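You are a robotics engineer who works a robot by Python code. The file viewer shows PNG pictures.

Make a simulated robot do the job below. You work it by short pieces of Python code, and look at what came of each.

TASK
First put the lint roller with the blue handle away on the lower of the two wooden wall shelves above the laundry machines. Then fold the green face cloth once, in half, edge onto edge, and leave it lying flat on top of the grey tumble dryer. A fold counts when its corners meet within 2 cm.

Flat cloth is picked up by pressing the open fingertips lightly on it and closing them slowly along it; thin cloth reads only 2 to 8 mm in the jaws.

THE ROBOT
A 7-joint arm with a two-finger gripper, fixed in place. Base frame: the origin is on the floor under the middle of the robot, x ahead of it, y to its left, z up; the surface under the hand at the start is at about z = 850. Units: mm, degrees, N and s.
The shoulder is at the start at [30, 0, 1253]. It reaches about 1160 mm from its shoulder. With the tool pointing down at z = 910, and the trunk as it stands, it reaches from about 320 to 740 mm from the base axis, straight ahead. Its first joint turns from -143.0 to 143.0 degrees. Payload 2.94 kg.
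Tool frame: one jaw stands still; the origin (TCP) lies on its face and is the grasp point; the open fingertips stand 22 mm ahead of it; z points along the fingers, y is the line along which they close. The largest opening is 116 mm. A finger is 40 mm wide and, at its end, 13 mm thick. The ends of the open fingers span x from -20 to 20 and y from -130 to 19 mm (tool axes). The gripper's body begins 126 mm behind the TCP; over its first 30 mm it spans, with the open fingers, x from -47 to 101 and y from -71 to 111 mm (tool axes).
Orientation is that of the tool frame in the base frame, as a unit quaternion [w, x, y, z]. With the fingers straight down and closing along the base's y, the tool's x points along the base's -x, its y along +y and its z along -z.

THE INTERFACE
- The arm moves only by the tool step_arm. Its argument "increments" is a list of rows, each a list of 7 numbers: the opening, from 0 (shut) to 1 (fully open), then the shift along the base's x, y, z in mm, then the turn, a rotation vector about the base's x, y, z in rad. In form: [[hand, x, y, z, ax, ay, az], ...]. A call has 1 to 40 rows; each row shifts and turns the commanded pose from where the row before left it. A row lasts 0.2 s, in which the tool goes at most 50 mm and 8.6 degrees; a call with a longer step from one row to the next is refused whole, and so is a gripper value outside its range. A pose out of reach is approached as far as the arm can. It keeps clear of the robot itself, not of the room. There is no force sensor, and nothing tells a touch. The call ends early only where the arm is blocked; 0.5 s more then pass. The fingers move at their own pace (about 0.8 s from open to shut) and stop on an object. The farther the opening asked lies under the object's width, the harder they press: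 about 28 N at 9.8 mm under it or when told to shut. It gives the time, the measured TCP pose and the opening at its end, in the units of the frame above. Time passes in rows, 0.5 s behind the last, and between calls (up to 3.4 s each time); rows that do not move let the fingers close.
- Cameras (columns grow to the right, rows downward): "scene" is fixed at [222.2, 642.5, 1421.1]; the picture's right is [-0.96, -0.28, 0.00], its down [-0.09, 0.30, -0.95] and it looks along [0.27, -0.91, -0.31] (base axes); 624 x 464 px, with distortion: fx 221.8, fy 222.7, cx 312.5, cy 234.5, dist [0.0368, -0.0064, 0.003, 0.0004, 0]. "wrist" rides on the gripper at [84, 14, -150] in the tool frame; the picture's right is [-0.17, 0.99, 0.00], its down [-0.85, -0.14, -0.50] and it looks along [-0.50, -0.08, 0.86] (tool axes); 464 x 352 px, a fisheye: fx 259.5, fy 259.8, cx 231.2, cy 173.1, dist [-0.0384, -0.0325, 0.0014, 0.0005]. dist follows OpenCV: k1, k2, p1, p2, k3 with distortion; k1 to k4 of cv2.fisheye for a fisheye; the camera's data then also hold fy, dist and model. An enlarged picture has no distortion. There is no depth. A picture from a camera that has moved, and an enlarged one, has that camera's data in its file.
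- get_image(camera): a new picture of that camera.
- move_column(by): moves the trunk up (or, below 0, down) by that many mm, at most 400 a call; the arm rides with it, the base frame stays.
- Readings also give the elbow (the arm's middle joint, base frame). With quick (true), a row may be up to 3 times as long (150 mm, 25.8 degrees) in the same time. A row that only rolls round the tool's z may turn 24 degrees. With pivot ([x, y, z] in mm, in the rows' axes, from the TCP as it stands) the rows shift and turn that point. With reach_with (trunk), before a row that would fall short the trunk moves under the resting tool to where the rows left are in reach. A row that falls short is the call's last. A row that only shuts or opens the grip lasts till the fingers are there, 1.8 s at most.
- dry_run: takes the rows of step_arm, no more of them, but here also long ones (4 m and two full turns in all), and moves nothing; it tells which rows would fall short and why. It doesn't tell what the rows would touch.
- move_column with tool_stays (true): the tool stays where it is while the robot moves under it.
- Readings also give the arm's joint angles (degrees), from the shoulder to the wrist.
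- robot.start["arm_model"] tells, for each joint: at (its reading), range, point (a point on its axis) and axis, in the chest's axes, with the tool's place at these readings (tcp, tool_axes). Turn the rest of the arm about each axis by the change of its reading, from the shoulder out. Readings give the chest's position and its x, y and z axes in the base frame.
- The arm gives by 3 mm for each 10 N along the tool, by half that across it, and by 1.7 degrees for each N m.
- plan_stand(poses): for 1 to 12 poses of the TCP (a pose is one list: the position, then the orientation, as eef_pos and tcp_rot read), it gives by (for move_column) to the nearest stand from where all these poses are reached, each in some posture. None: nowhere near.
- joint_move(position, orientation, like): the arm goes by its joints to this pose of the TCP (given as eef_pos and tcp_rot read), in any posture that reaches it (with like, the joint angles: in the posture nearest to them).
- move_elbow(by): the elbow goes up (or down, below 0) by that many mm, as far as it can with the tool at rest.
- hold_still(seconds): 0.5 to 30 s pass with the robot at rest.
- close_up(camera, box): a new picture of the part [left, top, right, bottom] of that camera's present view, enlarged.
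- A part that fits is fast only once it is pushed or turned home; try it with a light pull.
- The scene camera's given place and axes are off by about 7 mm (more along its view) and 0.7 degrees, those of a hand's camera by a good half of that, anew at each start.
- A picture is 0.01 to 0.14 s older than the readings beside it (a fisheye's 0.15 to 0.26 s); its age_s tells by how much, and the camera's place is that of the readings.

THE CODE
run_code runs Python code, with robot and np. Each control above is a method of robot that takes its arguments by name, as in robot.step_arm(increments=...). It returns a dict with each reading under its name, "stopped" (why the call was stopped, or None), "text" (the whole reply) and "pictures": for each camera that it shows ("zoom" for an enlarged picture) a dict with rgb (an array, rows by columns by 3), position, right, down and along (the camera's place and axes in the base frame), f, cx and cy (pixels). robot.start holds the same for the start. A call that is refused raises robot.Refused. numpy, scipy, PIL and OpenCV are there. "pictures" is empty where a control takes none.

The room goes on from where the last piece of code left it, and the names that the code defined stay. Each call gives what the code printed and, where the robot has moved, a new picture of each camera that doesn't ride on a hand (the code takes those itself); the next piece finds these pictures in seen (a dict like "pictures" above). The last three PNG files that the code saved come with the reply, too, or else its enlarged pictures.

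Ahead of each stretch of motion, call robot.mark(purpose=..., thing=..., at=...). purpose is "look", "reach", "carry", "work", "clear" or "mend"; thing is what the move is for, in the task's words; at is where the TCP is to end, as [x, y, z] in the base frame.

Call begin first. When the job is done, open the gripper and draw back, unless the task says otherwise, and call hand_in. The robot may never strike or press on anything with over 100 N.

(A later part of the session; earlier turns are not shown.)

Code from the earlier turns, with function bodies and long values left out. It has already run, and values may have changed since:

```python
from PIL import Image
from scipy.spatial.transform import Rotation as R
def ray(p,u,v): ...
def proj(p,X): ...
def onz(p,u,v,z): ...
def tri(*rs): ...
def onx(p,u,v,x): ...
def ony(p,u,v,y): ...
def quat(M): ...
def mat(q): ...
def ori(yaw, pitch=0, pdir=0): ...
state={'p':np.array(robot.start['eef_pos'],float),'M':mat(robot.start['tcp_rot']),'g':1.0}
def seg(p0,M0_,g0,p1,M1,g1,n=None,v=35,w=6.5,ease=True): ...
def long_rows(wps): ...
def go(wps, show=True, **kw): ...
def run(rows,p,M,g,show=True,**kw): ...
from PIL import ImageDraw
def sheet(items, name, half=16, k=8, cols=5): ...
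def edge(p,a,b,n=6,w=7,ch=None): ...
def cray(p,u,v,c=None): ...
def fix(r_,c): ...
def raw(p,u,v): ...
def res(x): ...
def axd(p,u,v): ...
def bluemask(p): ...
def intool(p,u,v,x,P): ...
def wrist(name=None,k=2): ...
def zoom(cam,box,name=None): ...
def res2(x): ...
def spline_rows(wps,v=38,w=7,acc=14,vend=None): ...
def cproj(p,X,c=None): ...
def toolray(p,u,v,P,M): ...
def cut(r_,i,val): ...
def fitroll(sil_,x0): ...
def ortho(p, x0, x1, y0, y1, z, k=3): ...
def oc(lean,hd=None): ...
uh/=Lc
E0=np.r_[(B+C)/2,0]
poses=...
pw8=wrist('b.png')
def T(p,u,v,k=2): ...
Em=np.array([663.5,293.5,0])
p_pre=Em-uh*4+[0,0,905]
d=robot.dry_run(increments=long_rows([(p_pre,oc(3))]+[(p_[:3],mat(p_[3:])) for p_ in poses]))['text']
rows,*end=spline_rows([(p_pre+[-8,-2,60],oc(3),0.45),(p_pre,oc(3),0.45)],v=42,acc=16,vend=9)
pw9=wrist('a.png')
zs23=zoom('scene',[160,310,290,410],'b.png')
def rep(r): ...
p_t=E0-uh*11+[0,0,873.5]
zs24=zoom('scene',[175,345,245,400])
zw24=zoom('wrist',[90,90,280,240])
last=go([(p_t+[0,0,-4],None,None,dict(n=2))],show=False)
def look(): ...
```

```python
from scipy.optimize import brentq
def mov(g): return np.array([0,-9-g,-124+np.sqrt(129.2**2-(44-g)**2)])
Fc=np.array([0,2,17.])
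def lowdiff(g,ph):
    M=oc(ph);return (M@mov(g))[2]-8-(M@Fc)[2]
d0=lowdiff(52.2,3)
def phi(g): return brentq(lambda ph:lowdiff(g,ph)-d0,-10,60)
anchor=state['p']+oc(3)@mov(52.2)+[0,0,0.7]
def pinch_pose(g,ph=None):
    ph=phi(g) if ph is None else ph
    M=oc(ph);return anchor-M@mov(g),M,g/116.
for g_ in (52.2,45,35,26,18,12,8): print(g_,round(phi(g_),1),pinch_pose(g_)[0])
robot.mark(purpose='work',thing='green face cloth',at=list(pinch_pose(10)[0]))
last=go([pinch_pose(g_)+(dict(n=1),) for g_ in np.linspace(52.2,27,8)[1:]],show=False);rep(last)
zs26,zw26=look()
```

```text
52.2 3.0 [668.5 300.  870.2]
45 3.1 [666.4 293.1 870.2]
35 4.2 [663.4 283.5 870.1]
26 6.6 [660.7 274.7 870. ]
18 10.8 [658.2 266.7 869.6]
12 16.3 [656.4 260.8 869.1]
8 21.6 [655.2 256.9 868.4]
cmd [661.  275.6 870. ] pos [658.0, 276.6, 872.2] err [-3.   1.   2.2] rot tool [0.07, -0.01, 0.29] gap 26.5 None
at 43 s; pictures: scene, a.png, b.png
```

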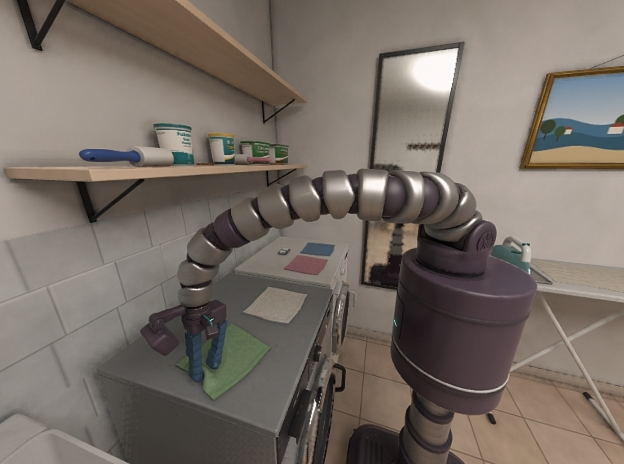

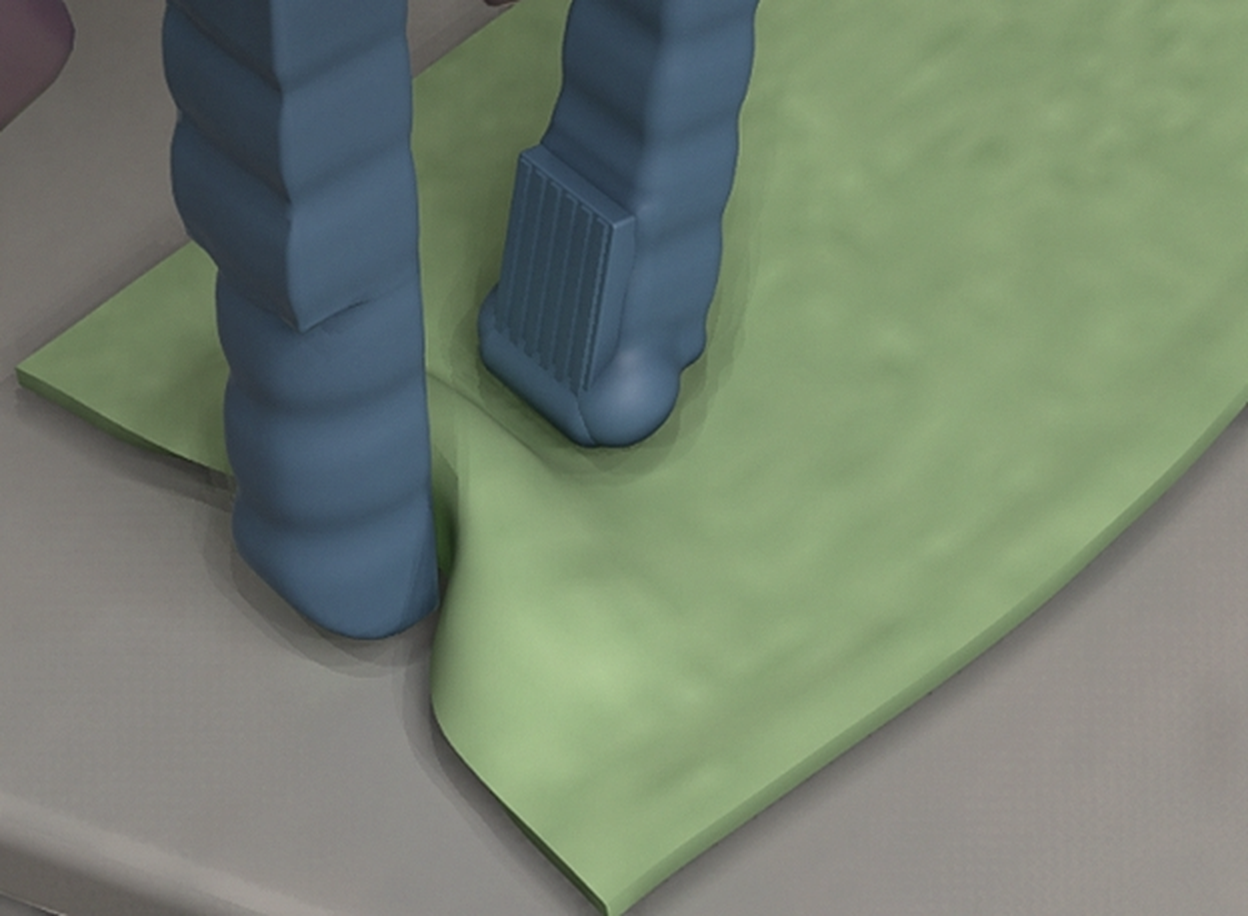

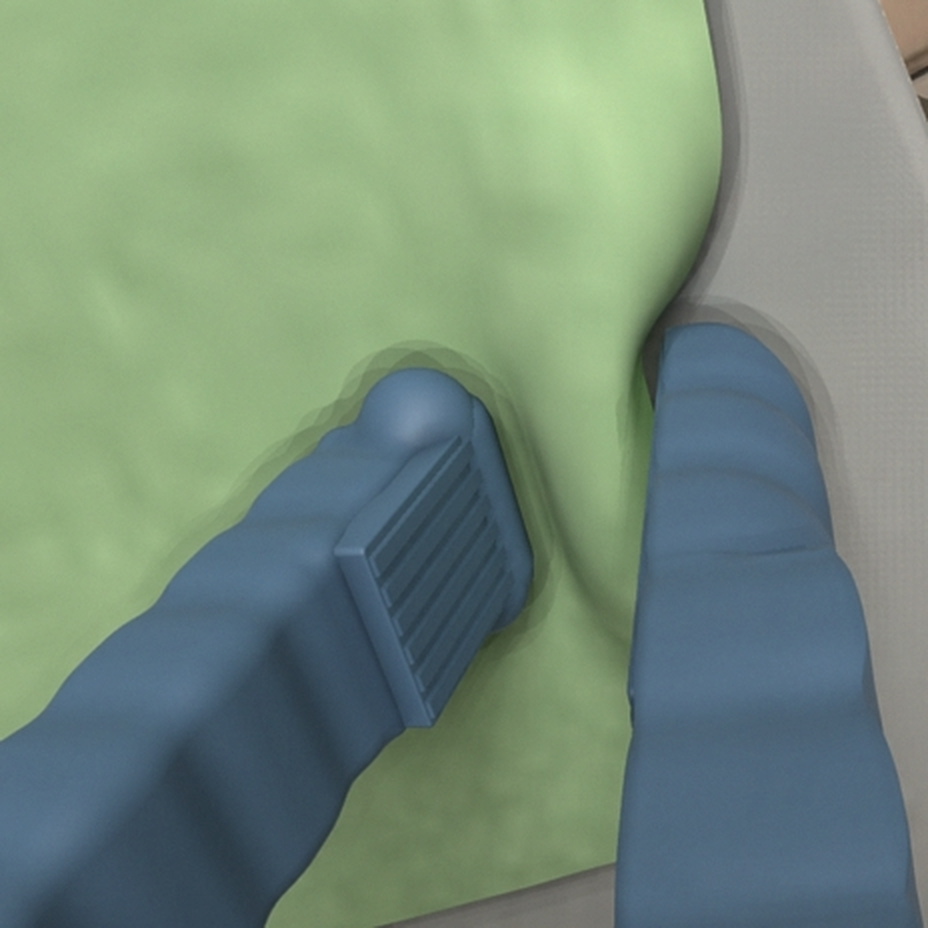

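```python
wps=[pinch_pose(g_,phi(g_)+1.5)+(dict(n=1),) for g_ in (23.3,19.7,16.1,12.5,9)]
pl,Ml,_=pinch_pose(9,phi(9)+1.5)
wps+=[(pl,Ml,0.04,dict(n=1)),(pl+[0,0,1],Ml,0.0,dict(n=1)),(None,None,0.0,dict(n=1))]
last=go(wps,show=False);rep(last)
zs27,zw27=look()
pw10=wrist('c.png')
```

```text
cmd [655.4 257.7 870. ] pos [655.7, 258.7, 871.5] err [0.3 1.  1.5] rot tool [0.04, -0.15, 0.2] gap 5.7 None
at 47 s; pictures: scene, a.png, b.png, c.png
```

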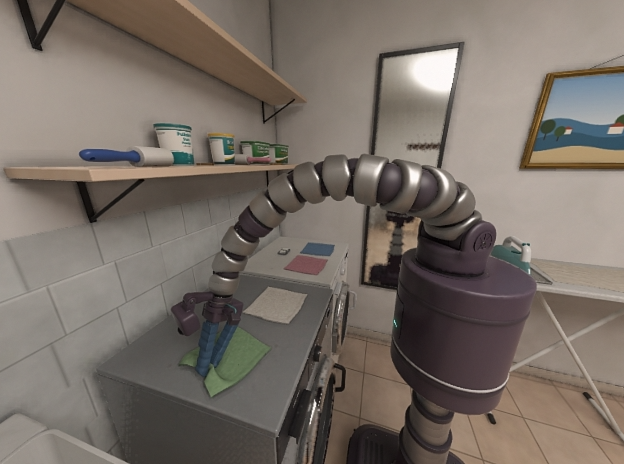

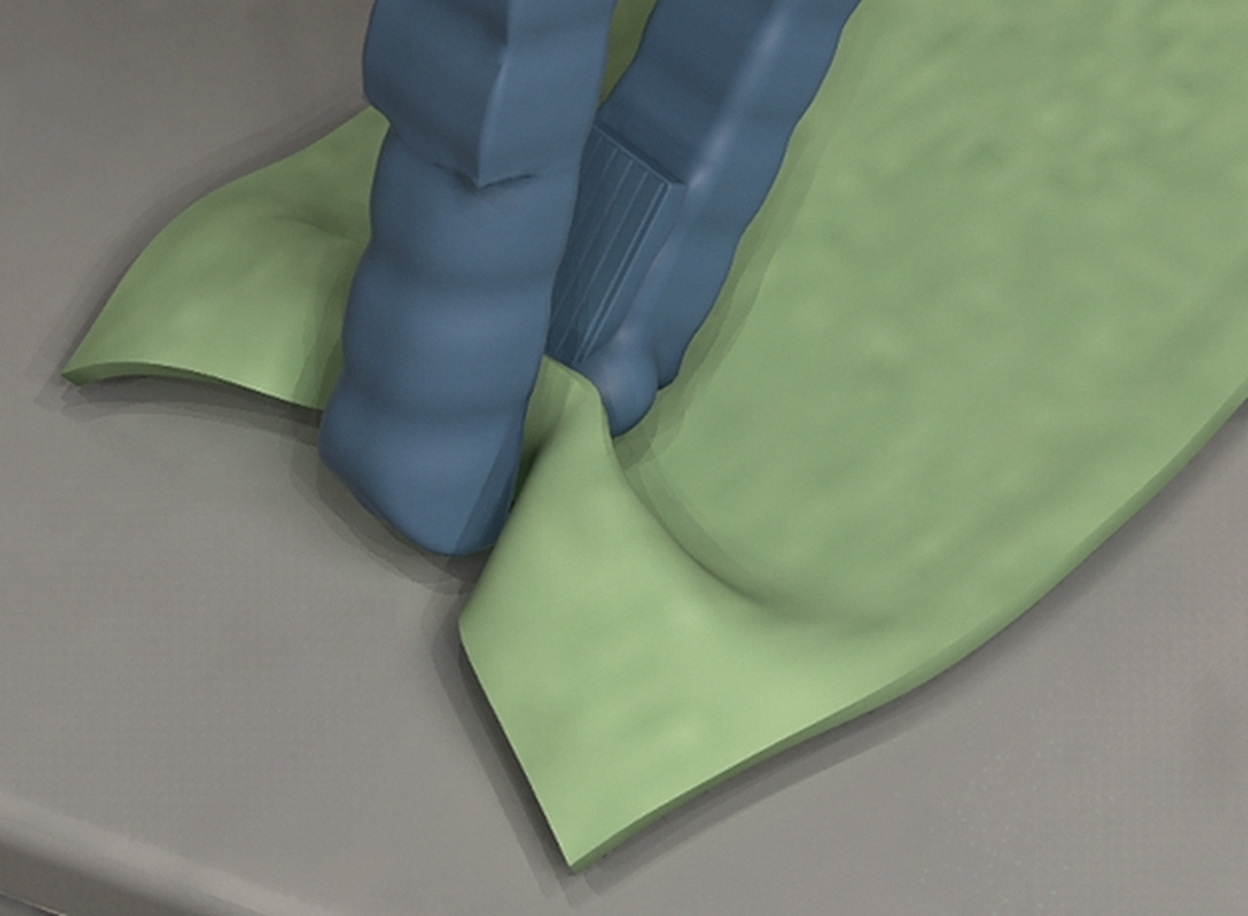

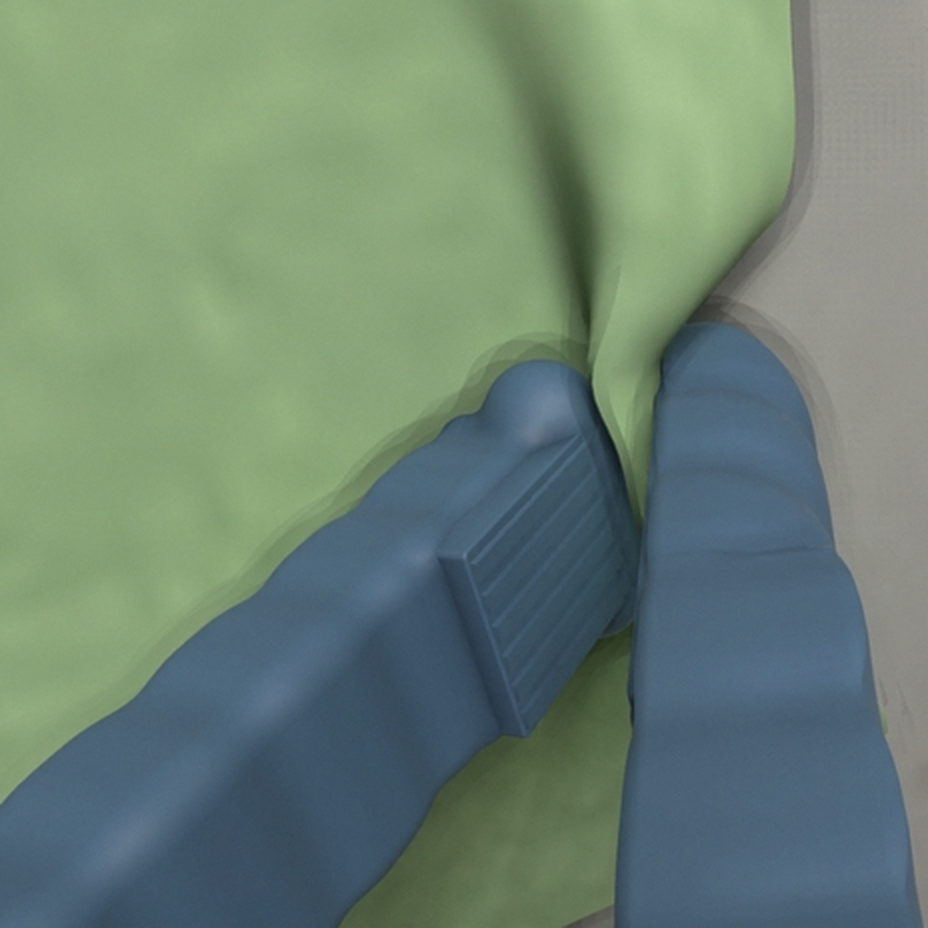

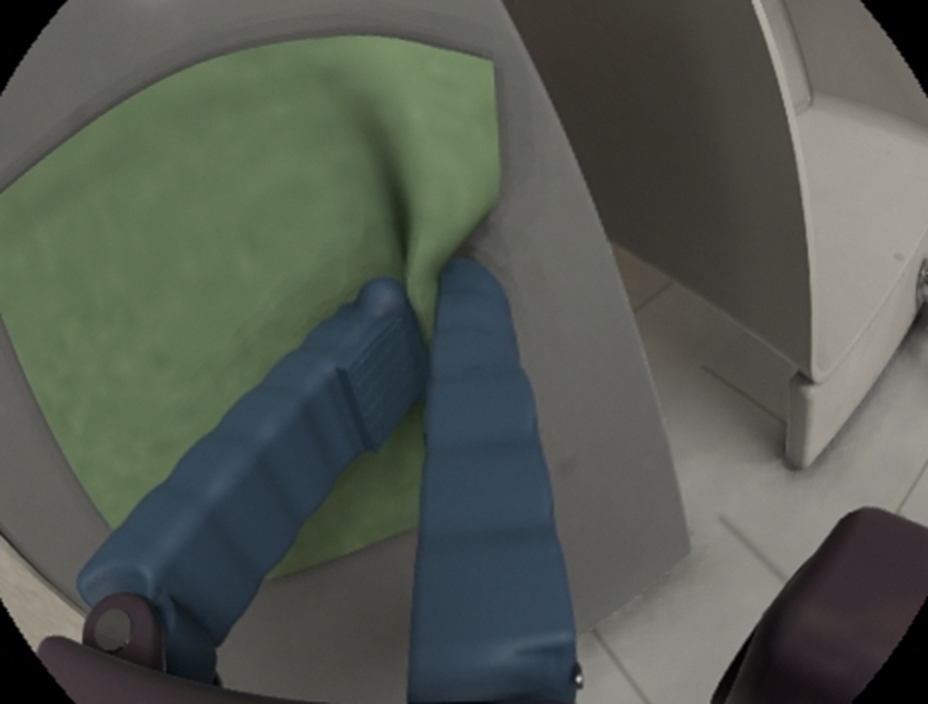

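```python
vh=np.array([-uh[1],uh[0],0]);print(vh)
def UV(u_,h,v_=0): return E0+uh*u_+vh*v_+[0,0,855+h]
def uvh(p): q=np.array(p)-E0;return np.array([q@uh,q@vh,q[2]-855])
print(uvh(last['eef_pos']))
robot.mark(purpose='work',thing='green face cloth',at=list(UV(170,28)))
rows,*end=spline_rows([(UV(44,42),oc(20),0),(UV(66,74),oc(20),0),(UV(92,96),oc(22),0)],v=14,acc=5)
last=run(rows,*end,show=False);rep(last);print(len(rows))
def look2():
    a=zoom('scene',[165,305,290,405]);Image.fromarray(np.clip(a['rgb']*1.3,0,255).astype(np.uint8)).resize((1248,916),Image.LANCZOS).save('a.png')
    b=wrist('b.png');return a,b
zs28,pw11=look2()
```

```text
[ 1.  -0.3  0. ]
[32.2 -0.  16.5]
cmd [638.  201.6 951. ] pos [637.9, 200.9, 952.1] err [-0.1 -0.7  1.1] rot tool [-0.18, -0.18, 0.21] gap 5.7 None
10
at 50 s; pictures: scene, a.png, b.png
```

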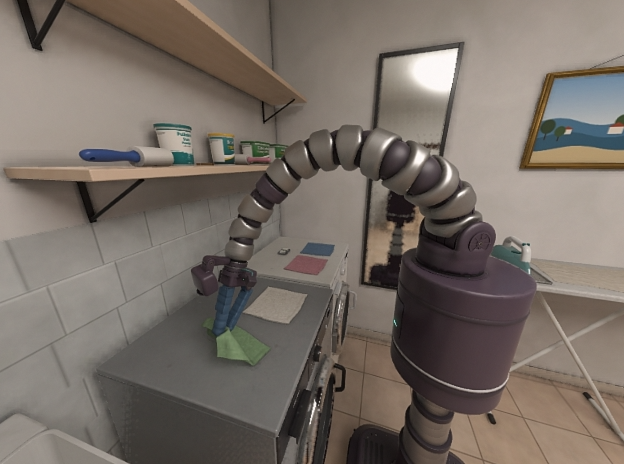

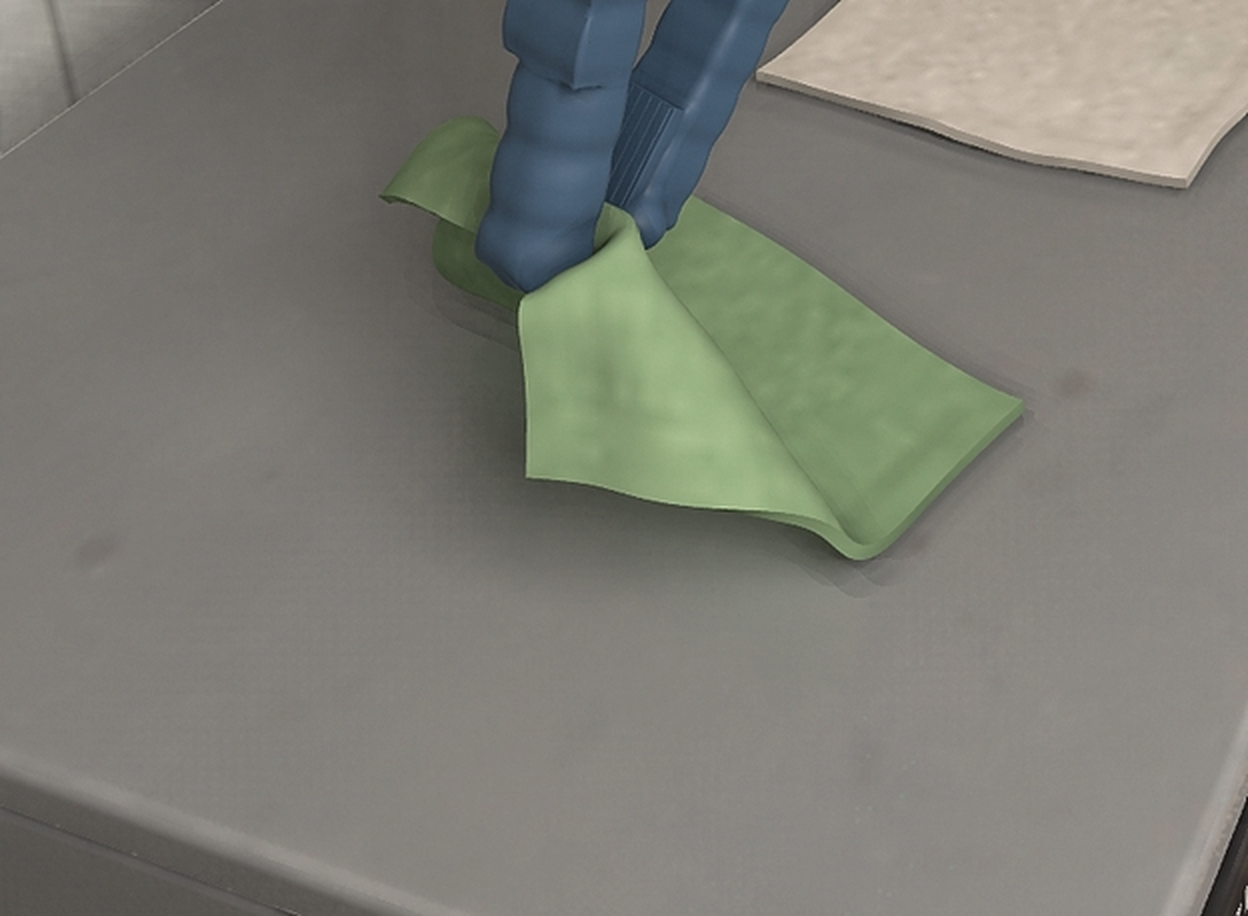

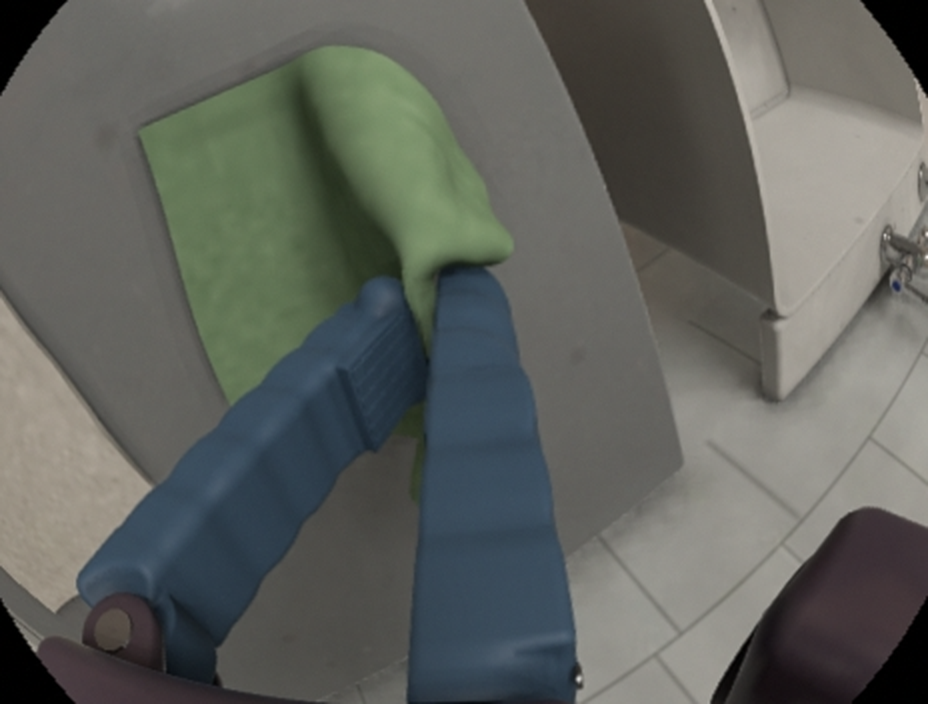

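```python
import time, os
print(os.cpu_count())
P11=np.array(last['eef_pos']);M11=mat(last['tcp_rot'])
zw28=zoom('wrist',[50,0,300,260]);Image.fromarray(np.clip(zw28['rgb']*1.4,0,255).astype(np.uint8)).resize((928,928),Image.LANCZOS).save('b.png')
def conz(p,u,v,z): o,d=cray(p,u,v);return o+d*(z-o[2])/d[2]
print('A',uvh(conz(zs28,1022/2,402/2,859)),uvh(conz(pw11,139/2,130/2,859)),'D',uvh(conz(zs28,693/2,195/2,859)))
print('kink',uvh(tri(cray(zs28,520/2,298/2),cray(pw11,513/2,247/2))[0]),tri(cray(zs28,520/2,298/2),cray(pw11,513/2,247/2))[1])
print('pinch pic: kink',uvh(tri(cray(zs27,460/2,628/2),cray(pw10,499/2,200/2))[0]),'B',uvh(tri(cray(zs27,571/2,863/2),cray(pw10,493/2,61/2))[0]),'C',uvh(conz(zs27,62/2,375/2,859)))
for h in (20,30,40,50,60): print(h,'B',uvh(conz(zs28,527/2,476/2,855+h)),'C',uvh(conz(zs28,382/2,197/2,855+h)))
```

```text
2
A [ 186.2 -100.8    4. ] [ 186.9 -100.4    4. ] D [189.2  76.5   4. ]
kink [ 64.8 -22.7  99.1] [2.4, 2.4]
pinch pic: kink [  4.6 -39.2  12.9] B [ -5.6 -84.7   3.8] C [-4.6 80.5  4. ]
20 B [65.6 -3.5 20. ] C [112.1 155.4  20. ]
30 B [ 60.6 -13.2  30. ] C [106.2 142.8  30. ]
40 B [ 55.7 -22.8  40. ] C [100.4 130.3  40. ]
50 B [ 50.7 -32.4  50. ] C [ 94.6 117.8  50. ]
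60 B [ 45.7 -42.   60. ] C [ 88.7 105.3  60. ]
at 50 s; pictures: b.png
```

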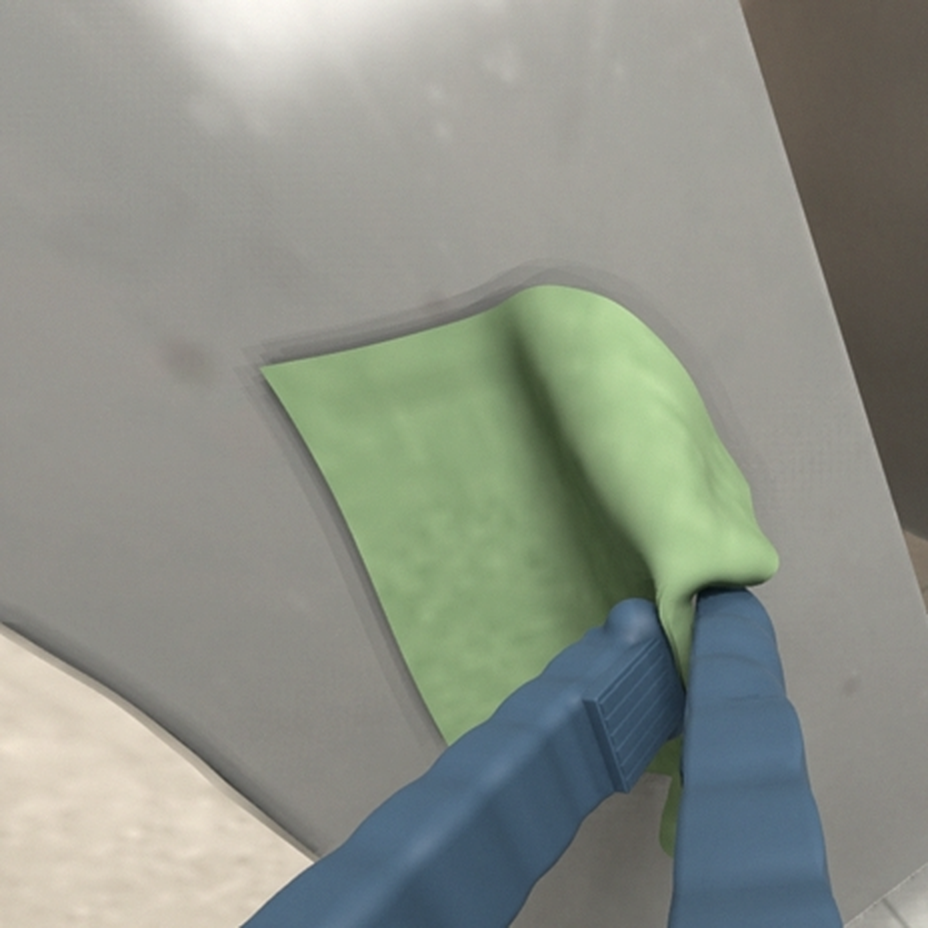

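```python
src=r'''
import numpy as np
from scipy.spatial import cKDTree
class Cloth:
    def __init__(s,N=9,L=197.,Lg=20.,mu=0.8,diag=1,model='quad',muf=1.2):
        s.N=N;h=L/(N-1);s.h=h;s.mu=mu;s.model=model;s.muf=muf
        U,V=np.meshgrid(np.arange(N)*h,np.arange(N)*h-L/2,indexing='ij')
        s.X=np.stack([U.ravel(),V.ravel(),np.full(N*N,2.)],1);s.X0=s.X.copy();s.V=np.zeros_like(s.X)
        T=[]
        for i in range(N-1):
            for j in range(N-1):
                a,b,c,d=i*N+j,(i+1)*N+j,(i+1)*N+j+1,i*N+j+1
                dg=diag if diag in(0,1) else (i+j)%2
                T+=[(a,b,d),(b,c,d)] if dg else [(a,b,c),(a,c,d)]
        s.T=np.array(T);E={}
        for t in T:
            for k in range(3): E.setdefault(tuple(sorted((t[k],t[(k+1)%3]))),[]).append(t[(k+2)%3])
        s.E=np.array(list(E));s.l0=np.linalg.norm(s.X[s.E[:,0]]-s.X[s.E[:,1]],axis=1);n=N*N
        s.D=np.zeros((len(s.E),n));s.D[np.arange(len(s.E)),s.E[:,0]]=1;s.D[np.arange(len(s.E)),s.E[:,1]]=-1
        s.m=L*L/n;s.g=9810.;Bn=s.g*Lg**3;s.ks=s.m*4e5
        K=[];W=[];cot=lambda a,b:a@b/np.linalg.norm(np.cross(a,b))
        for (i,j),o in E.items():
            if len(o)<2: continue
            k,l=o;x=s.X;e0=x[j]-x[i];e1=x[k]-x[i];e2=x[l]-x[i];e3=x[k]-x[j];e4=x[l]-x[j]
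            c1,c2,c3,c4=cot(e0,e1),cot(e0,e2),cot(-e0,e3),cot(-e0,e4)
            r=np.zeros(n);r[[i,j,k,l]]=[c3+c4,c1+c2,-c1-c3,-c2-c4];K.append(r);W.append(e0@e0)
        s.K=np.array(K);s.e2=np.array(W);s.kb=Bn/(h*h)
        bs=[(1,0,0)]
        S=[np.eye(n)]
        for f in (0.25,0.5,0.75):
            A=np.zeros((len(s.E),n));A[np.arange(len(s.E)),s.E[:,0]]=f;A[np.arange(len(s.E)),s.E[:,1]]=1-f;S.append(A)
        s.S=np.vstack(S);s.S0=s.S@s.X0
        s.pins=None;s.dt=4e-4;s.pairs=None;s.cnt=0
        s.far=np.linalg.norm(s.X0[:,None]-s.X0[s.T].mean(1)[None],axis=2)>1.25*h
    def step(s,tool=None,pins=None,damp=6.):
        X,V=s.X,s.V;dt=s.dt
        d=s.D@X;l=np.sqrt((d*d).sum(1));d/=l[:,None]
        f=s.ks*(l-s.l0)+s.m*120*((s.D@V)*d).sum(1)
        F=-s.D.T@(d*f[:,None])
        c=s.K@X
        if s.model=='ang':
            q=np.clip(np.sqrt((c*c).sum(1)/s.e2)/2,1e-6,0.995);th=2*np.arcsin(q);c=c*np.minimum(th/np.sin(th),5)[:,None]
        F-=s.kb*(s.K.T@(c+0.004*(s.K@V)))
        F[:,2]-=s.m*s.g
        if pins is not None:
            A,P=pins;F+=A.T@(s.m*4e5*(P-A@X)-s.m*100*(A@V))
        if tool is not None:
            Y=s.S@X;dist,nr,vt=tool(Y);k=dist<2
            if k.any():
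                A=s.S[k];nr=nr[k];vr=A@V-vt[k];vn=(vr*nr).sum(1);fn=np.maximum(0,s.m*(1e5*np.minimum(2-dist[k],3)-40*vn))
                vv=vr-nr*vn[:,None];sp=np.sqrt((vv*vv).sum(1))+1e-9
                F+=A.T@(nr*fn[:,None]-vv*np.minimum(s.muf*fn/sp,s.m*250)[:,None])
        if s.cnt%15==0:
            cen=X[s.T].mean(1);dd=((X[:,None]-cen[None])**2).sum(2);s.pairs=np.nonzero((dd<(0.85*s.h+4)**2)&s.far)
        s.cnt+=1;pi,ti=s.pairs
        if len(pi):
            t=s.T[ti];a=X[t[:,0]];e1=X[t[:,1]]-a;e2=X[t[:,2]]-a;w=X[pi]-a
            nr=np.stack([e1[:,1]*e2[:,2]-e1[:,2]*e2[:,1],e1[:,2]*e2[:,0]-e1[:,0]*e2[:,2],e1[:,0]*e2[:,1]-e1[:,1]*e2[:,0]],1);nr/=np.sqrt((nr*nr).sum(1))[:,None]
            dn=(w*nr).sum(1);k=np.abs(dn)<4
            if k.any():
                t,e1,e2,w,nr,dn,p=t[k],e1[k],e2[k],w[k],nr[k],dn[k],pi[k]
                a11=(e1*e1).sum(1);a12=(e1*e2).sum(1);a22=(e2*e2).sum(1);b1=(w*e1).sum(1);b2=(w*e2).sum(1);det=a11*a22-a12*a12
                b=np.stack([0*b1,(a22*b1-a12*b2)/det,(a11*b2-a12*b1)/det],1);b[:,0]=1-b[:,1]-b[:,2];k=b.min(1)>-0.12
                if k.any():
                    t,b,p=t[k],b[k],p[k];nr=nr[k]*np.sign(dn[k])[:,None];dn=np.abs(dn[k])
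                    vr=V[p]-(V[t]*b[:,:,None]).sum(1);vn=(vr*nr).sum(1);fn=np.maximum(0,s.m*(4e4*(4-dn)-40*vn))
                    vv=vr-nr*vn[:,None];sp=np.sqrt((vv*vv).sum(1))+1e-9
                    ff=nr*fn[:,None]-vv*np.minimum(s.mu*fn/sp,s.m*250)[:,None]
                    np.add.at(F,p,ff);np.add.at(F,t.ravel(),-(b[:,:,None]*ff[:,None]).reshape(-1,3))
        V+=dt*F/s.m;V*=1-damp*dt
        vmin=(2-X[:,2])/dt;k=V[:,2]<vmin
        if k.any():
            j=(vmin-V[:,2])[k];V[k,2]=vmin[k];vt=V[k,:2];sp=np.sqrt((vt*vt).sum(1))+1e-9
            V[k,:2]=vt*np.maximum(0,1-s.mu*j/sp)[:,None]
        X+=dt*V
def TM(lean):
    a=np.radians(lean);y=np.array([-np.cos(a),0,np.sin(a)]);z=np.array([-np.sin(a),0,-np.cos(a)])
    return np.stack([np.cross(y,z),y,z],1)
def rbox(q,c,hs,r):
    d=q-c;e=np.abs(d)-(np.array(hs)-r);o=np.maximum(e,0);n=np.sqrt((o*o).sum(1));ins=n<1e-9
    nr=o*np.sign(d)/(n[:,None]+1e-12)
    if ins.any():
        i=e[ins].argmax(1);t=np.zeros((ins.sum(),3));t[np.arange(len(i)),i]=1;nr[ins]=t*np.sign(d[ins]);n[ins]=e[ins].max(1)
    return n-r,nr
def hand(p,M,g):
    a=np.arcsin((46.5-g)/129.2);c,sn=np.cos(a),np.sin(a);Rm=np.array([[1,0,0],[0,c,sn],[0,-sn,c]])
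    return [(p,M,np.array([0,9,-41.]),(20,9,60),4),(p+M@np.array([0,-53,-124.]),M@Rm,np.array([0,0,86.]),(20,6.5,50),6)]
def toolfn(h0,h1,dt):
    def f(Y):
        best=None
        for (p0,M0,_,_,_),(p,M,c,hs,r) in zip(h0,h1):
            q=(Y-p)@M;d,n=rbox(q,c,hs,r);n=n@M.T;v=(Y-(p0+q@M0.T))/dt
            if best is None: best=[d,n,v]
            else:
                k=d<best[0];best[0][k]=d[k];best[1][k]=n[k];best[2][k]=v[k]
        return best
    return f
def play(c,path,hold=None,damp=6.,extra=None):
    # path rows: t,u,v,h,lean,gap
    path=np.array(path,float);ts=np.arange(path[0,0],path[-1,0],c.dt);Z=np.stack([np.interp(ts,path[:,0],path[:,i]) for i in range(1,6)],1);h0=None
    for t,z in zip(ts,Z):
        M=TM(z[3]);h1=hand(z[:3],M,z[4]);pins=None
        if hold is not None: pins=(hold[0],z[:3]+hold[1]@M.T)
        if extra is not None: pins=extra(t,z,M)
        c.step(toolfn(h0 or h1,h1,c.dt),pins,damp);h0=h1
def pinch(c):
    S0=c.S0;c.X[:,0]-=4
    c.X[:,2]+=1.5*np.exp(-((c.X0[:,0]-25)/15)**2-(c.X0[:,1]/50)**2)
    e=np.nonzero((S0[:,0]<1)&(abs(S0[:,1])<13))[0];a=np.nonzero((abs(S0[:,0]-55)<4)&(abs(S0[:,1])<13))[0]
    A=c.S[np.r_[e,a]];P0=A@c.X
    def ex(t,z,M):
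        P=P0.copy();P[:,2]=2;P[:len(e),0]=max(-4,(z[:3]+M@np.array([0,-2,16.]))[0]);P[len(e):,0]-=np.interp(t,[0,1.0,1.3],[0,0,3]);return A,P
    play(c,[(0,-9,0,18,3,52),(0.6,15,0,17.5,6.5,27),(1.0,31,0,16.5,20,11),(1.2,32,0,16.5,21.5,8),(1.4,32,0,16.5,21.5,8)],extra=ex)
    p=np.array([32,0,16.5]);M=TM(21.5);q=(c.S@c.X-p)@M
    k=(abs(q[:,0])<19)&(q[:,2]<7)&(q[:,1]>-9)&(q[:,1]<1)
    return c.S[k],q[k]
'''
open('clothsim.py','w').write(src)
import importlib,sys;sys.path.insert(0,'.');import clothsim as cs;importlib.reload(cs)
import copy
def W(Y): Y=np.atleast_2d(Y);return E0+Y[:,:1]*uh+Y[:,1:2]*vh+np.c_[np.zeros((len(Y),2)),855+Y[:,2]]
def overlay(p,X,N,T=None,k=1):
    im=Image.fromarray(p['rgb']).resize((p['rgb'].shape[1]*k,p['rgb'].shape[0]*k));d=ImageDraw.Draw(im);uv=cproj(p,W(X)).reshape(N,N,2)*k
    for i in range(N):
        d.line([tuple(q) for q in uv[i]],fill=(255,0,0) if i==0 else (255,255,0));d.line([tuple(q) for q in uv[:,i]],fill=(255,128,0) if i in(0,N-1) else (255,255,0))
    return im
LIFT=[(0,32,0,16.5,21.5,8),(0.35,44,0,42,20,8),(0.7,66,0,74,20,8),(1.05,92,0,97,22,8),(1.5,92,0,97,22,8)]
sims={};t0=time.time();ims=[]
for Lg in (12,18):
    c=cs.Cloth(Lg=Lg);hold=cs.pinch(c);X1=c.X.copy();cs.play(c,LIFT,hold);sims[Lg]=(c,hold)
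    print(Lg,len(hold[1]),time.time()-t0,'pinch B,C',X1[0],X1[8],'kink',X1[2],'lift',c.X[0],c.X[8],c.X[2],'A',c.X[72])
    ims.append((overlay(zs27,X1,9),overlay(zs28,c.X,9)))
out=Image.new('RGB',(1248,458*len(ims)))
for i,(a,b) in enumerate(ims): out.paste(a,(0,458*i));out.paste(b,(624,458*i))
out.save('a.png')
```

```text
12 0 7.208318471908569 pinch B,C [  8.7 -97.4   2. ] [-4.8 89.7  2. ] kink [ 11.9 -47.5   2. ] lift [ 10.5 -92.4   2. ] [-2.9 85.9  2. ] [ 15.6 -43.    2. ] A [210.9 -92.6   2. ]
18 0 14.887635946273804 pinch B,C [  8.8 -97.4   2. ] [-4.7 89.7  2. ] kink [ 11.9 -47.5   2. ] lift [ 10.5 -92.5   2. ] [-2.8 86.   2. ] [ 15.6 -43.1   2. ] A [210.9 -92.6   2. ]
at 50 s; pictures: a.png
```

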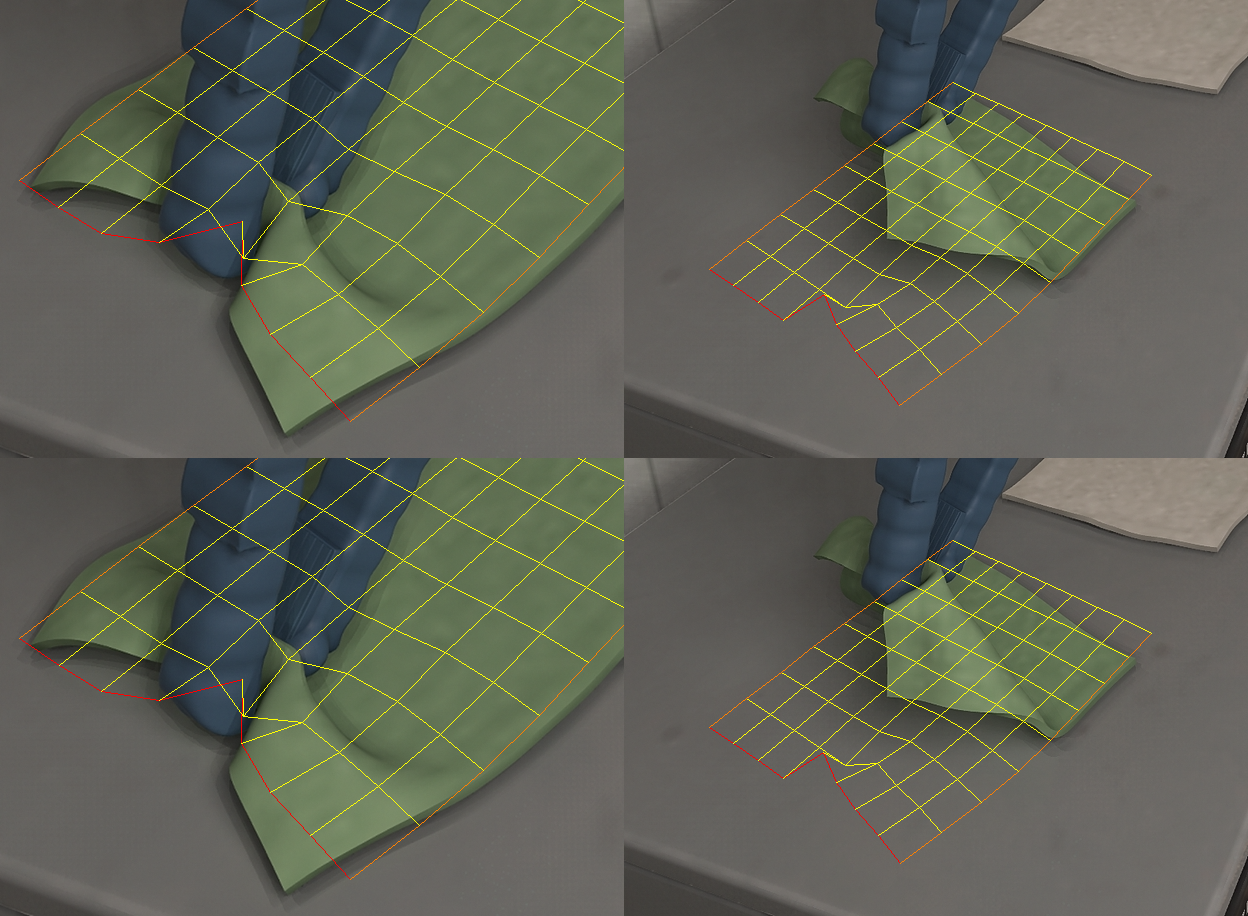

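```python
src2=src[:src.index('def pinch')]+r'''
def pinch(c):
    N=c.N;h=c.h;m=N//2;c.X[:,0]-=4
    k=int(round(24.6/h));idx=[m,k*N+m,2*k*N+m];A=np.eye(N*N)[idx];a=k*h
    def ex(t,z,M):
        e=max(-4,(z[:3]+M@np.array([0,-2,16.]))[0]);b=np.interp(t,[0,0.8,1.2],[2*a-4,2*a-4,42]);hh=np.sqrt(max(0,a*a-((b-e)/2)**2))
        return A,np.array([[e,0,2],[(e+b)/2,0,2+hh],[b,0,2]])
    play(c,[(0,-9,0,19,3,52),(0.6,15,0,18.5,6.5,27),(1.0,31,0,17.5,20,11),(1.2,32,0,17.5,21.5,8),(1.4,32,0,17.5,21.5,8)],extra=ex)
    p=np.array([32,0,17.5]);M=TM(21.5);q=(c.S@c.X-p)@M
    k=(abs(q[:,0])<19)&(q[:,2]<7)&(q[:,1]>-12)&(q[:,1]<3)
    return c.S[k],q[k]
'''
open('clothsim.py','w').write(src2);importlib.reload(cs)
LIFT=[(0,32,0,17.5,21.5,8),(0.35,44,0,42,20,8),(0.7,66,0,74,20,8),(1.05,92,0,97,22,8),(1.5,92,0,97,22,8)]
def trial(cfgs):
    t0=time.time();ims=[]
    for cfg in cfgs:
        c=cs.Cloth(**cfg);N=c.N;hold=cs.pinch(c);X1=c.X.copy();cs.play(c,LIFT,hold);sims[str(cfg)]=(c,hold)
        print(cfg,len(hold[1]),round(time.time()-t0),'pinch B,C',X1[0],X1[N-1],'kink',X1[N//4],'lift',c.X[0],c.X[N-1],c.X[N//4],'A',c.X[N*N-N])
        ims.append((overlay(zs27,X1,N),overlay(zs28,c.X,N),overlay(zw28,c.X,N)))
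    out=Image.new('RGB',(1712,464*len(ims)))
    for i,(a,b,c_) in enumerate(ims): out.paste(a,(0,464*i));out.paste(b,(624,464*i));out.paste(c_,(1248,464*i))
    out.save('a.png')
trial([dict(Lg=10),dict(Lg=15),dict(Lg=21)])
```

```text
Traceback (most recent call last):
  File "code42", line 13, in <module>
    open('clothsim.py','w').write(src2);importlib.reload(cs)
                                        ~~~~~~~~~~~~~~~~^^^^
ImportError: module clothsim not in sys.modules
at 50 s; pictures: none, as the robot has not moved
```

```python
import types
def load(s_):
    m=types.ModuleType('cs');exec(s_,m.__dict__);return m
cs=load(src2)
LIFT=[(0,32,0,17.5,21.5,8),(0.35,44,0,42,20,8),(0.7,66,0,74,20,8),(1.05,92,0,97,22,8),(1.5,92,0,97,22,8)]
def trial(cfgs):
    t0=time.time();ims=[]
    for cfg in cfgs:
        c=cs.Cloth(**cfg);N=c.N;hold=cs.pinch(c);X1=c.X.copy();cs.play(c,LIFT,hold);sims[str(cfg)]=(c,hold)
        print(cfg,len(hold[1]),round(time.time()-t0),'pinch B,C',X1[0],X1[N-1],'kink',X1[N//4],'lift',c.X[0],c.X[N-1],c.X[N//4],'A',c.X[N*N-N])
        ims.append((overlay(zs27,X1,N),overlay(zs28,c.X,N),overlay(zw28,c.X,N)))
    out=Image.new('RGB',(1712,464*len(ims)))
    for i,(a,b,c_) in enumerate(ims): out.paste(a,(0,464*i));out.paste(b,(624,464*i));out.paste(c_,(1248,464*i))
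    out.save('a.png')
trial([dict(Lg=10),dict(Lg=15),dict(Lg=21)])
```

```text
{'Lg': 10} 20 7 pinch B,C [ -0.5 -81.    2. ] [ 1.  91.1  2. ] kink [ 14.5 -38.8  16.6] lift [ 75.4 -29.8  49.5] [60.  32.7 43. ] [ 82.4 -21.9  97.7] A [191.9 -98.7   2. ]
{'Lg': 15} 20 14 pinch B,C [  1.8 -87.1   2. ] [ 1.2 91.3  2. ] kink [ 14.3 -41.4  13.3] lift [ 61.2 -39.9  49.7] [48.1 44.8 49.6] [ 78.6 -22.   92.1] A [192.2 -98.6   2. ]
{'Lg': 21} 20 21 pinch B,C [  4.2 -90.7   2. ] [ 0.8 91.6  2. ] kink [ 14.3 -43.3  10.5] lift [ 52.5 -64.2  56.4] [52.6 85.7 79.7] [ 76.8 -29.   80.6] A [192.4 -98.6   2. ]
at 50 s; pictures: a.png
```

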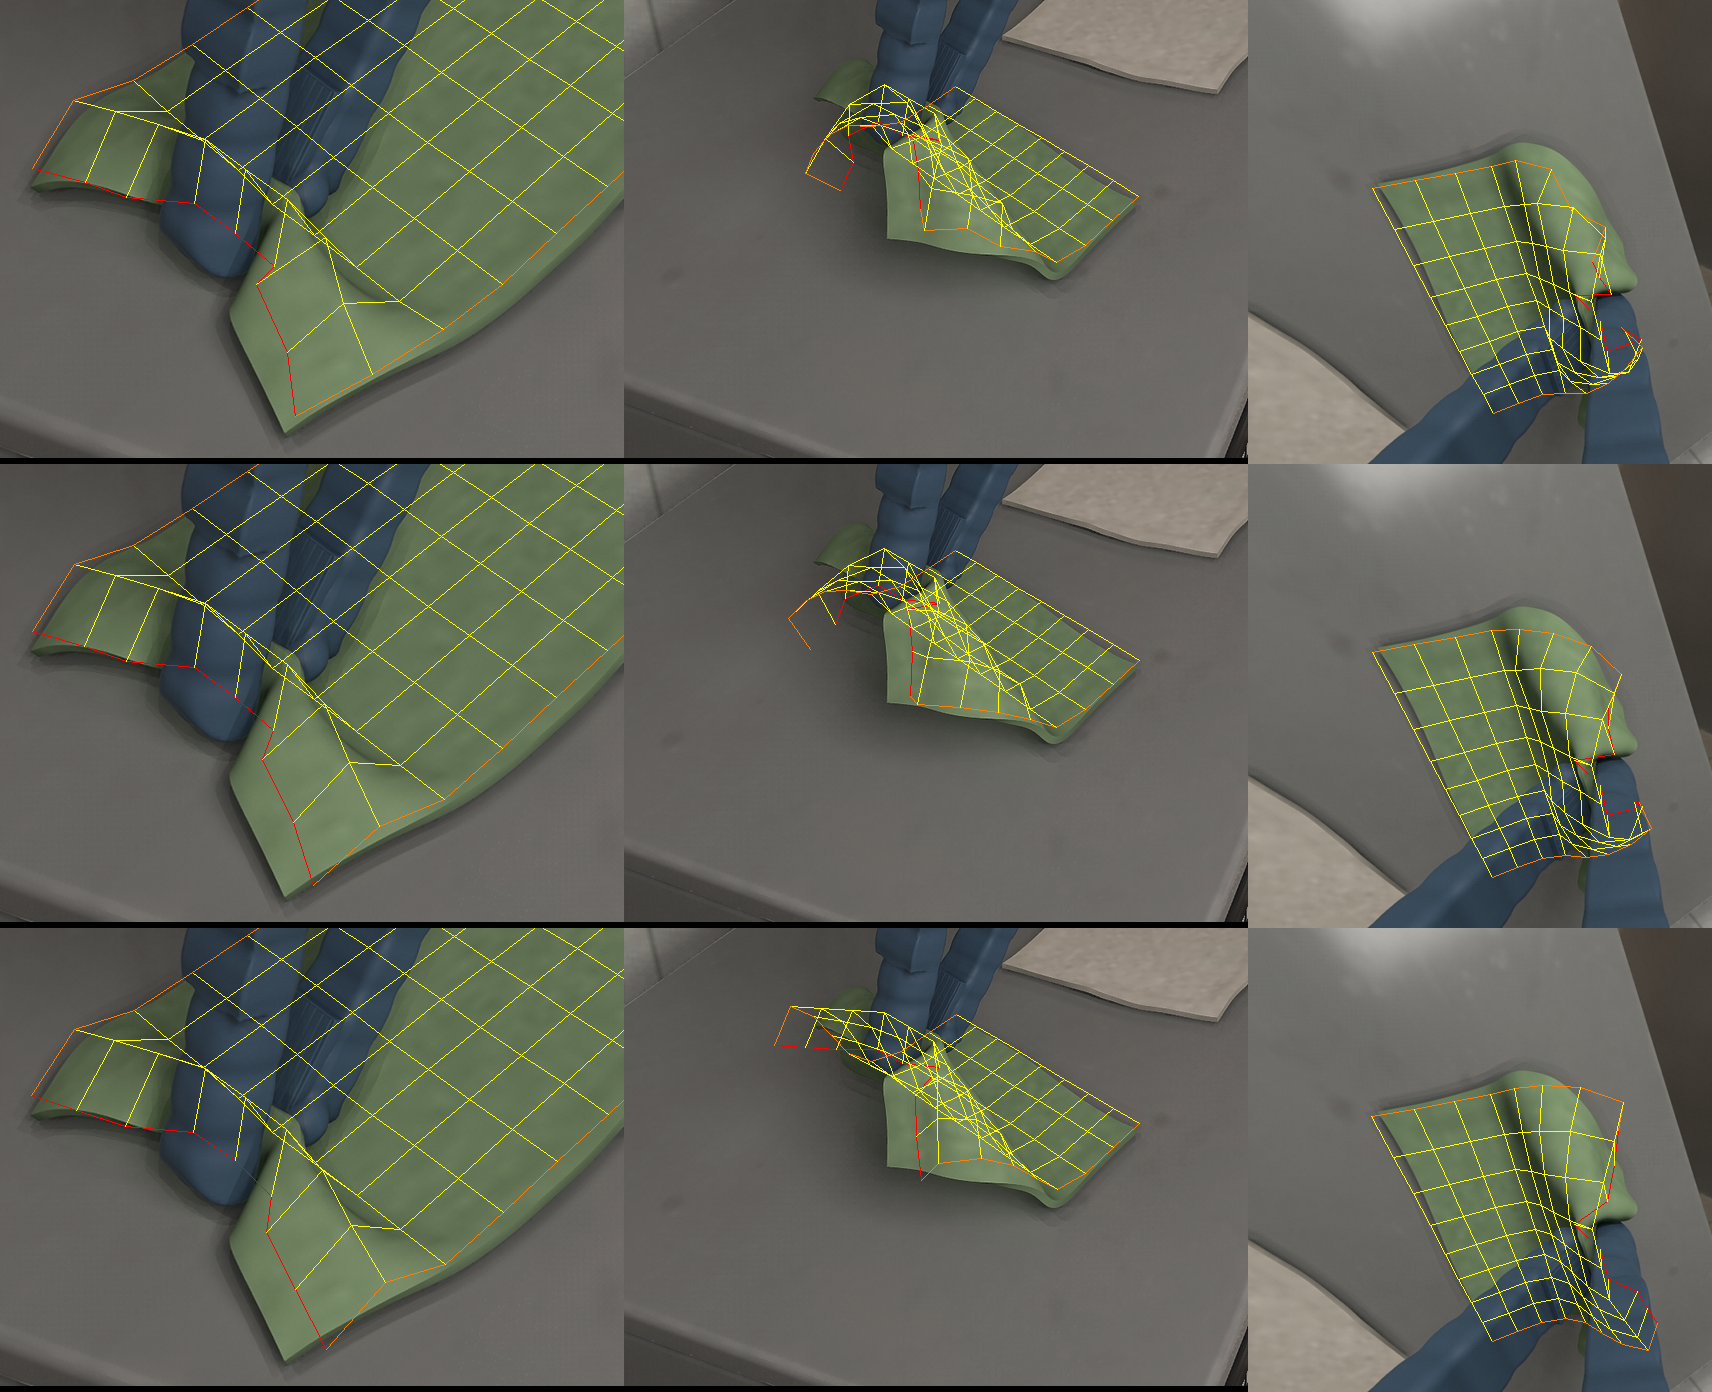

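```python
src3=src[:src.index('def pinch')]+r'''
def pinch(c):
    N=c.N;h=c.h;c.X[:,0]-=5
    k=max(1,int(round(28/h)));a=k*h;cols=[j for j in range(N) if abs(c.X0[j,1])<17];I=np.eye(N*N)
    sa=min(2*a,58);ia=int(sa/h-1e-6);fa=sa/h-ia;b2=sa-a
    A=np.array([r for j in cols for r in (I[j],I[k*N+j],I[ia*N+j]*(1-fa)+I[(ia+1)*N+j]*fa)]);vv=np.repeat(c.X0[cols,1],3)
    def ex(t,z,M):
        e=max(-5,(z[:3]+M@np.array([0,-2,16.]))[0]);b=np.interp(t,[0,0.8,1.2],[sa-5,sa-5,43]);dd=b-e
        he=2
        x=np.clip((a*a-b2*b2+dd*dd)/(2*dd),-a,a);x=min(x,dd*0.55) if dd<40 else x
        hh=np.sqrt(max(0,a*a-x*x));hb=max(2,2+hh-np.sqrt(max(0,b2*b2-(dd-x)**2)))
        P=np.tile(np.array([[e,0,2],[e+x,0,2+hh],[b,0,hb]]),(len(cols),1));P[:,1]=vv
        return A,P
    play(c,[(0,-9,0,19,3,52),(0.6,15,0,18.5,6.5,27),(1.0,31,0,17.5,20,11),(1.2,32,0,17.5,21.5,8),(1.4,32,0,17.5,21.5,8)],extra=ex)
    p=np.array([32,0,17.5]);M=TM(21.5);q=(c.S@c.X-p)@M
    k=(abs(q[:,0])<19)&(q[:,2]<7)&(q[:,2]>-8)&(q[:,1]>-12)&(q[:,1]<3)
    return c.S[k],q[k]
'''
cs=load(src3);sims={}
trial([dict(N=8,Lg=17),dict(N=7,Lg=17),dict(N=9,Lg=18),dict(N=13,Lg=18)])
```

```text
{'N': 8, 'Lg': 17} 12 6 pinch B,C [ 15.8 -96.    2. ] [13. 96.  2.] kink [ 19.2 -40.4   5.4] lift [ 68.7 -72.9  59.8] [80.8 94.9 74.2] [105.3 -35.6  80.1] A [184.  -98.6   2. ]
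{'N': 7, 'Lg': 17} 6 11 pinch B,C [ 34.4 -98.2   2. ] [ 5.2 91.4  2. ] kink [ 33.6 -65.4   2. ] lift [ 75.2 -84.7  72.3] [91.4 97.2 76.8] [ 99.1 -63.2  79. ] A [175.2 -99.9   2. ]
{'N': 9, 'Lg': 18} 12 17 pinch B,C [  2.7 -88.9   2. ] [ 0.5 91.4  2. ] kink [ 14.1 -42.2  12.1] lift [ 54.3 -50.4  51.6] [42.2 59.5 61. ] [ 76.5 -23.9  86.6] A [191.9 -98.5   2. ]
{'N': 13, 'Lg': 18} 42 32 pinch B,C [ -2.5 -89.2   2. ] [-3.5 89.6  2. ] kink [  8.8 -41.8   9. ] lift [111.6 -78.5  50.4] [44.8 64.8 62.4] [ 88.1 -44.5  77. ] A [180.  -97.9   2. ]
at 50 s; pictures: a.png
```

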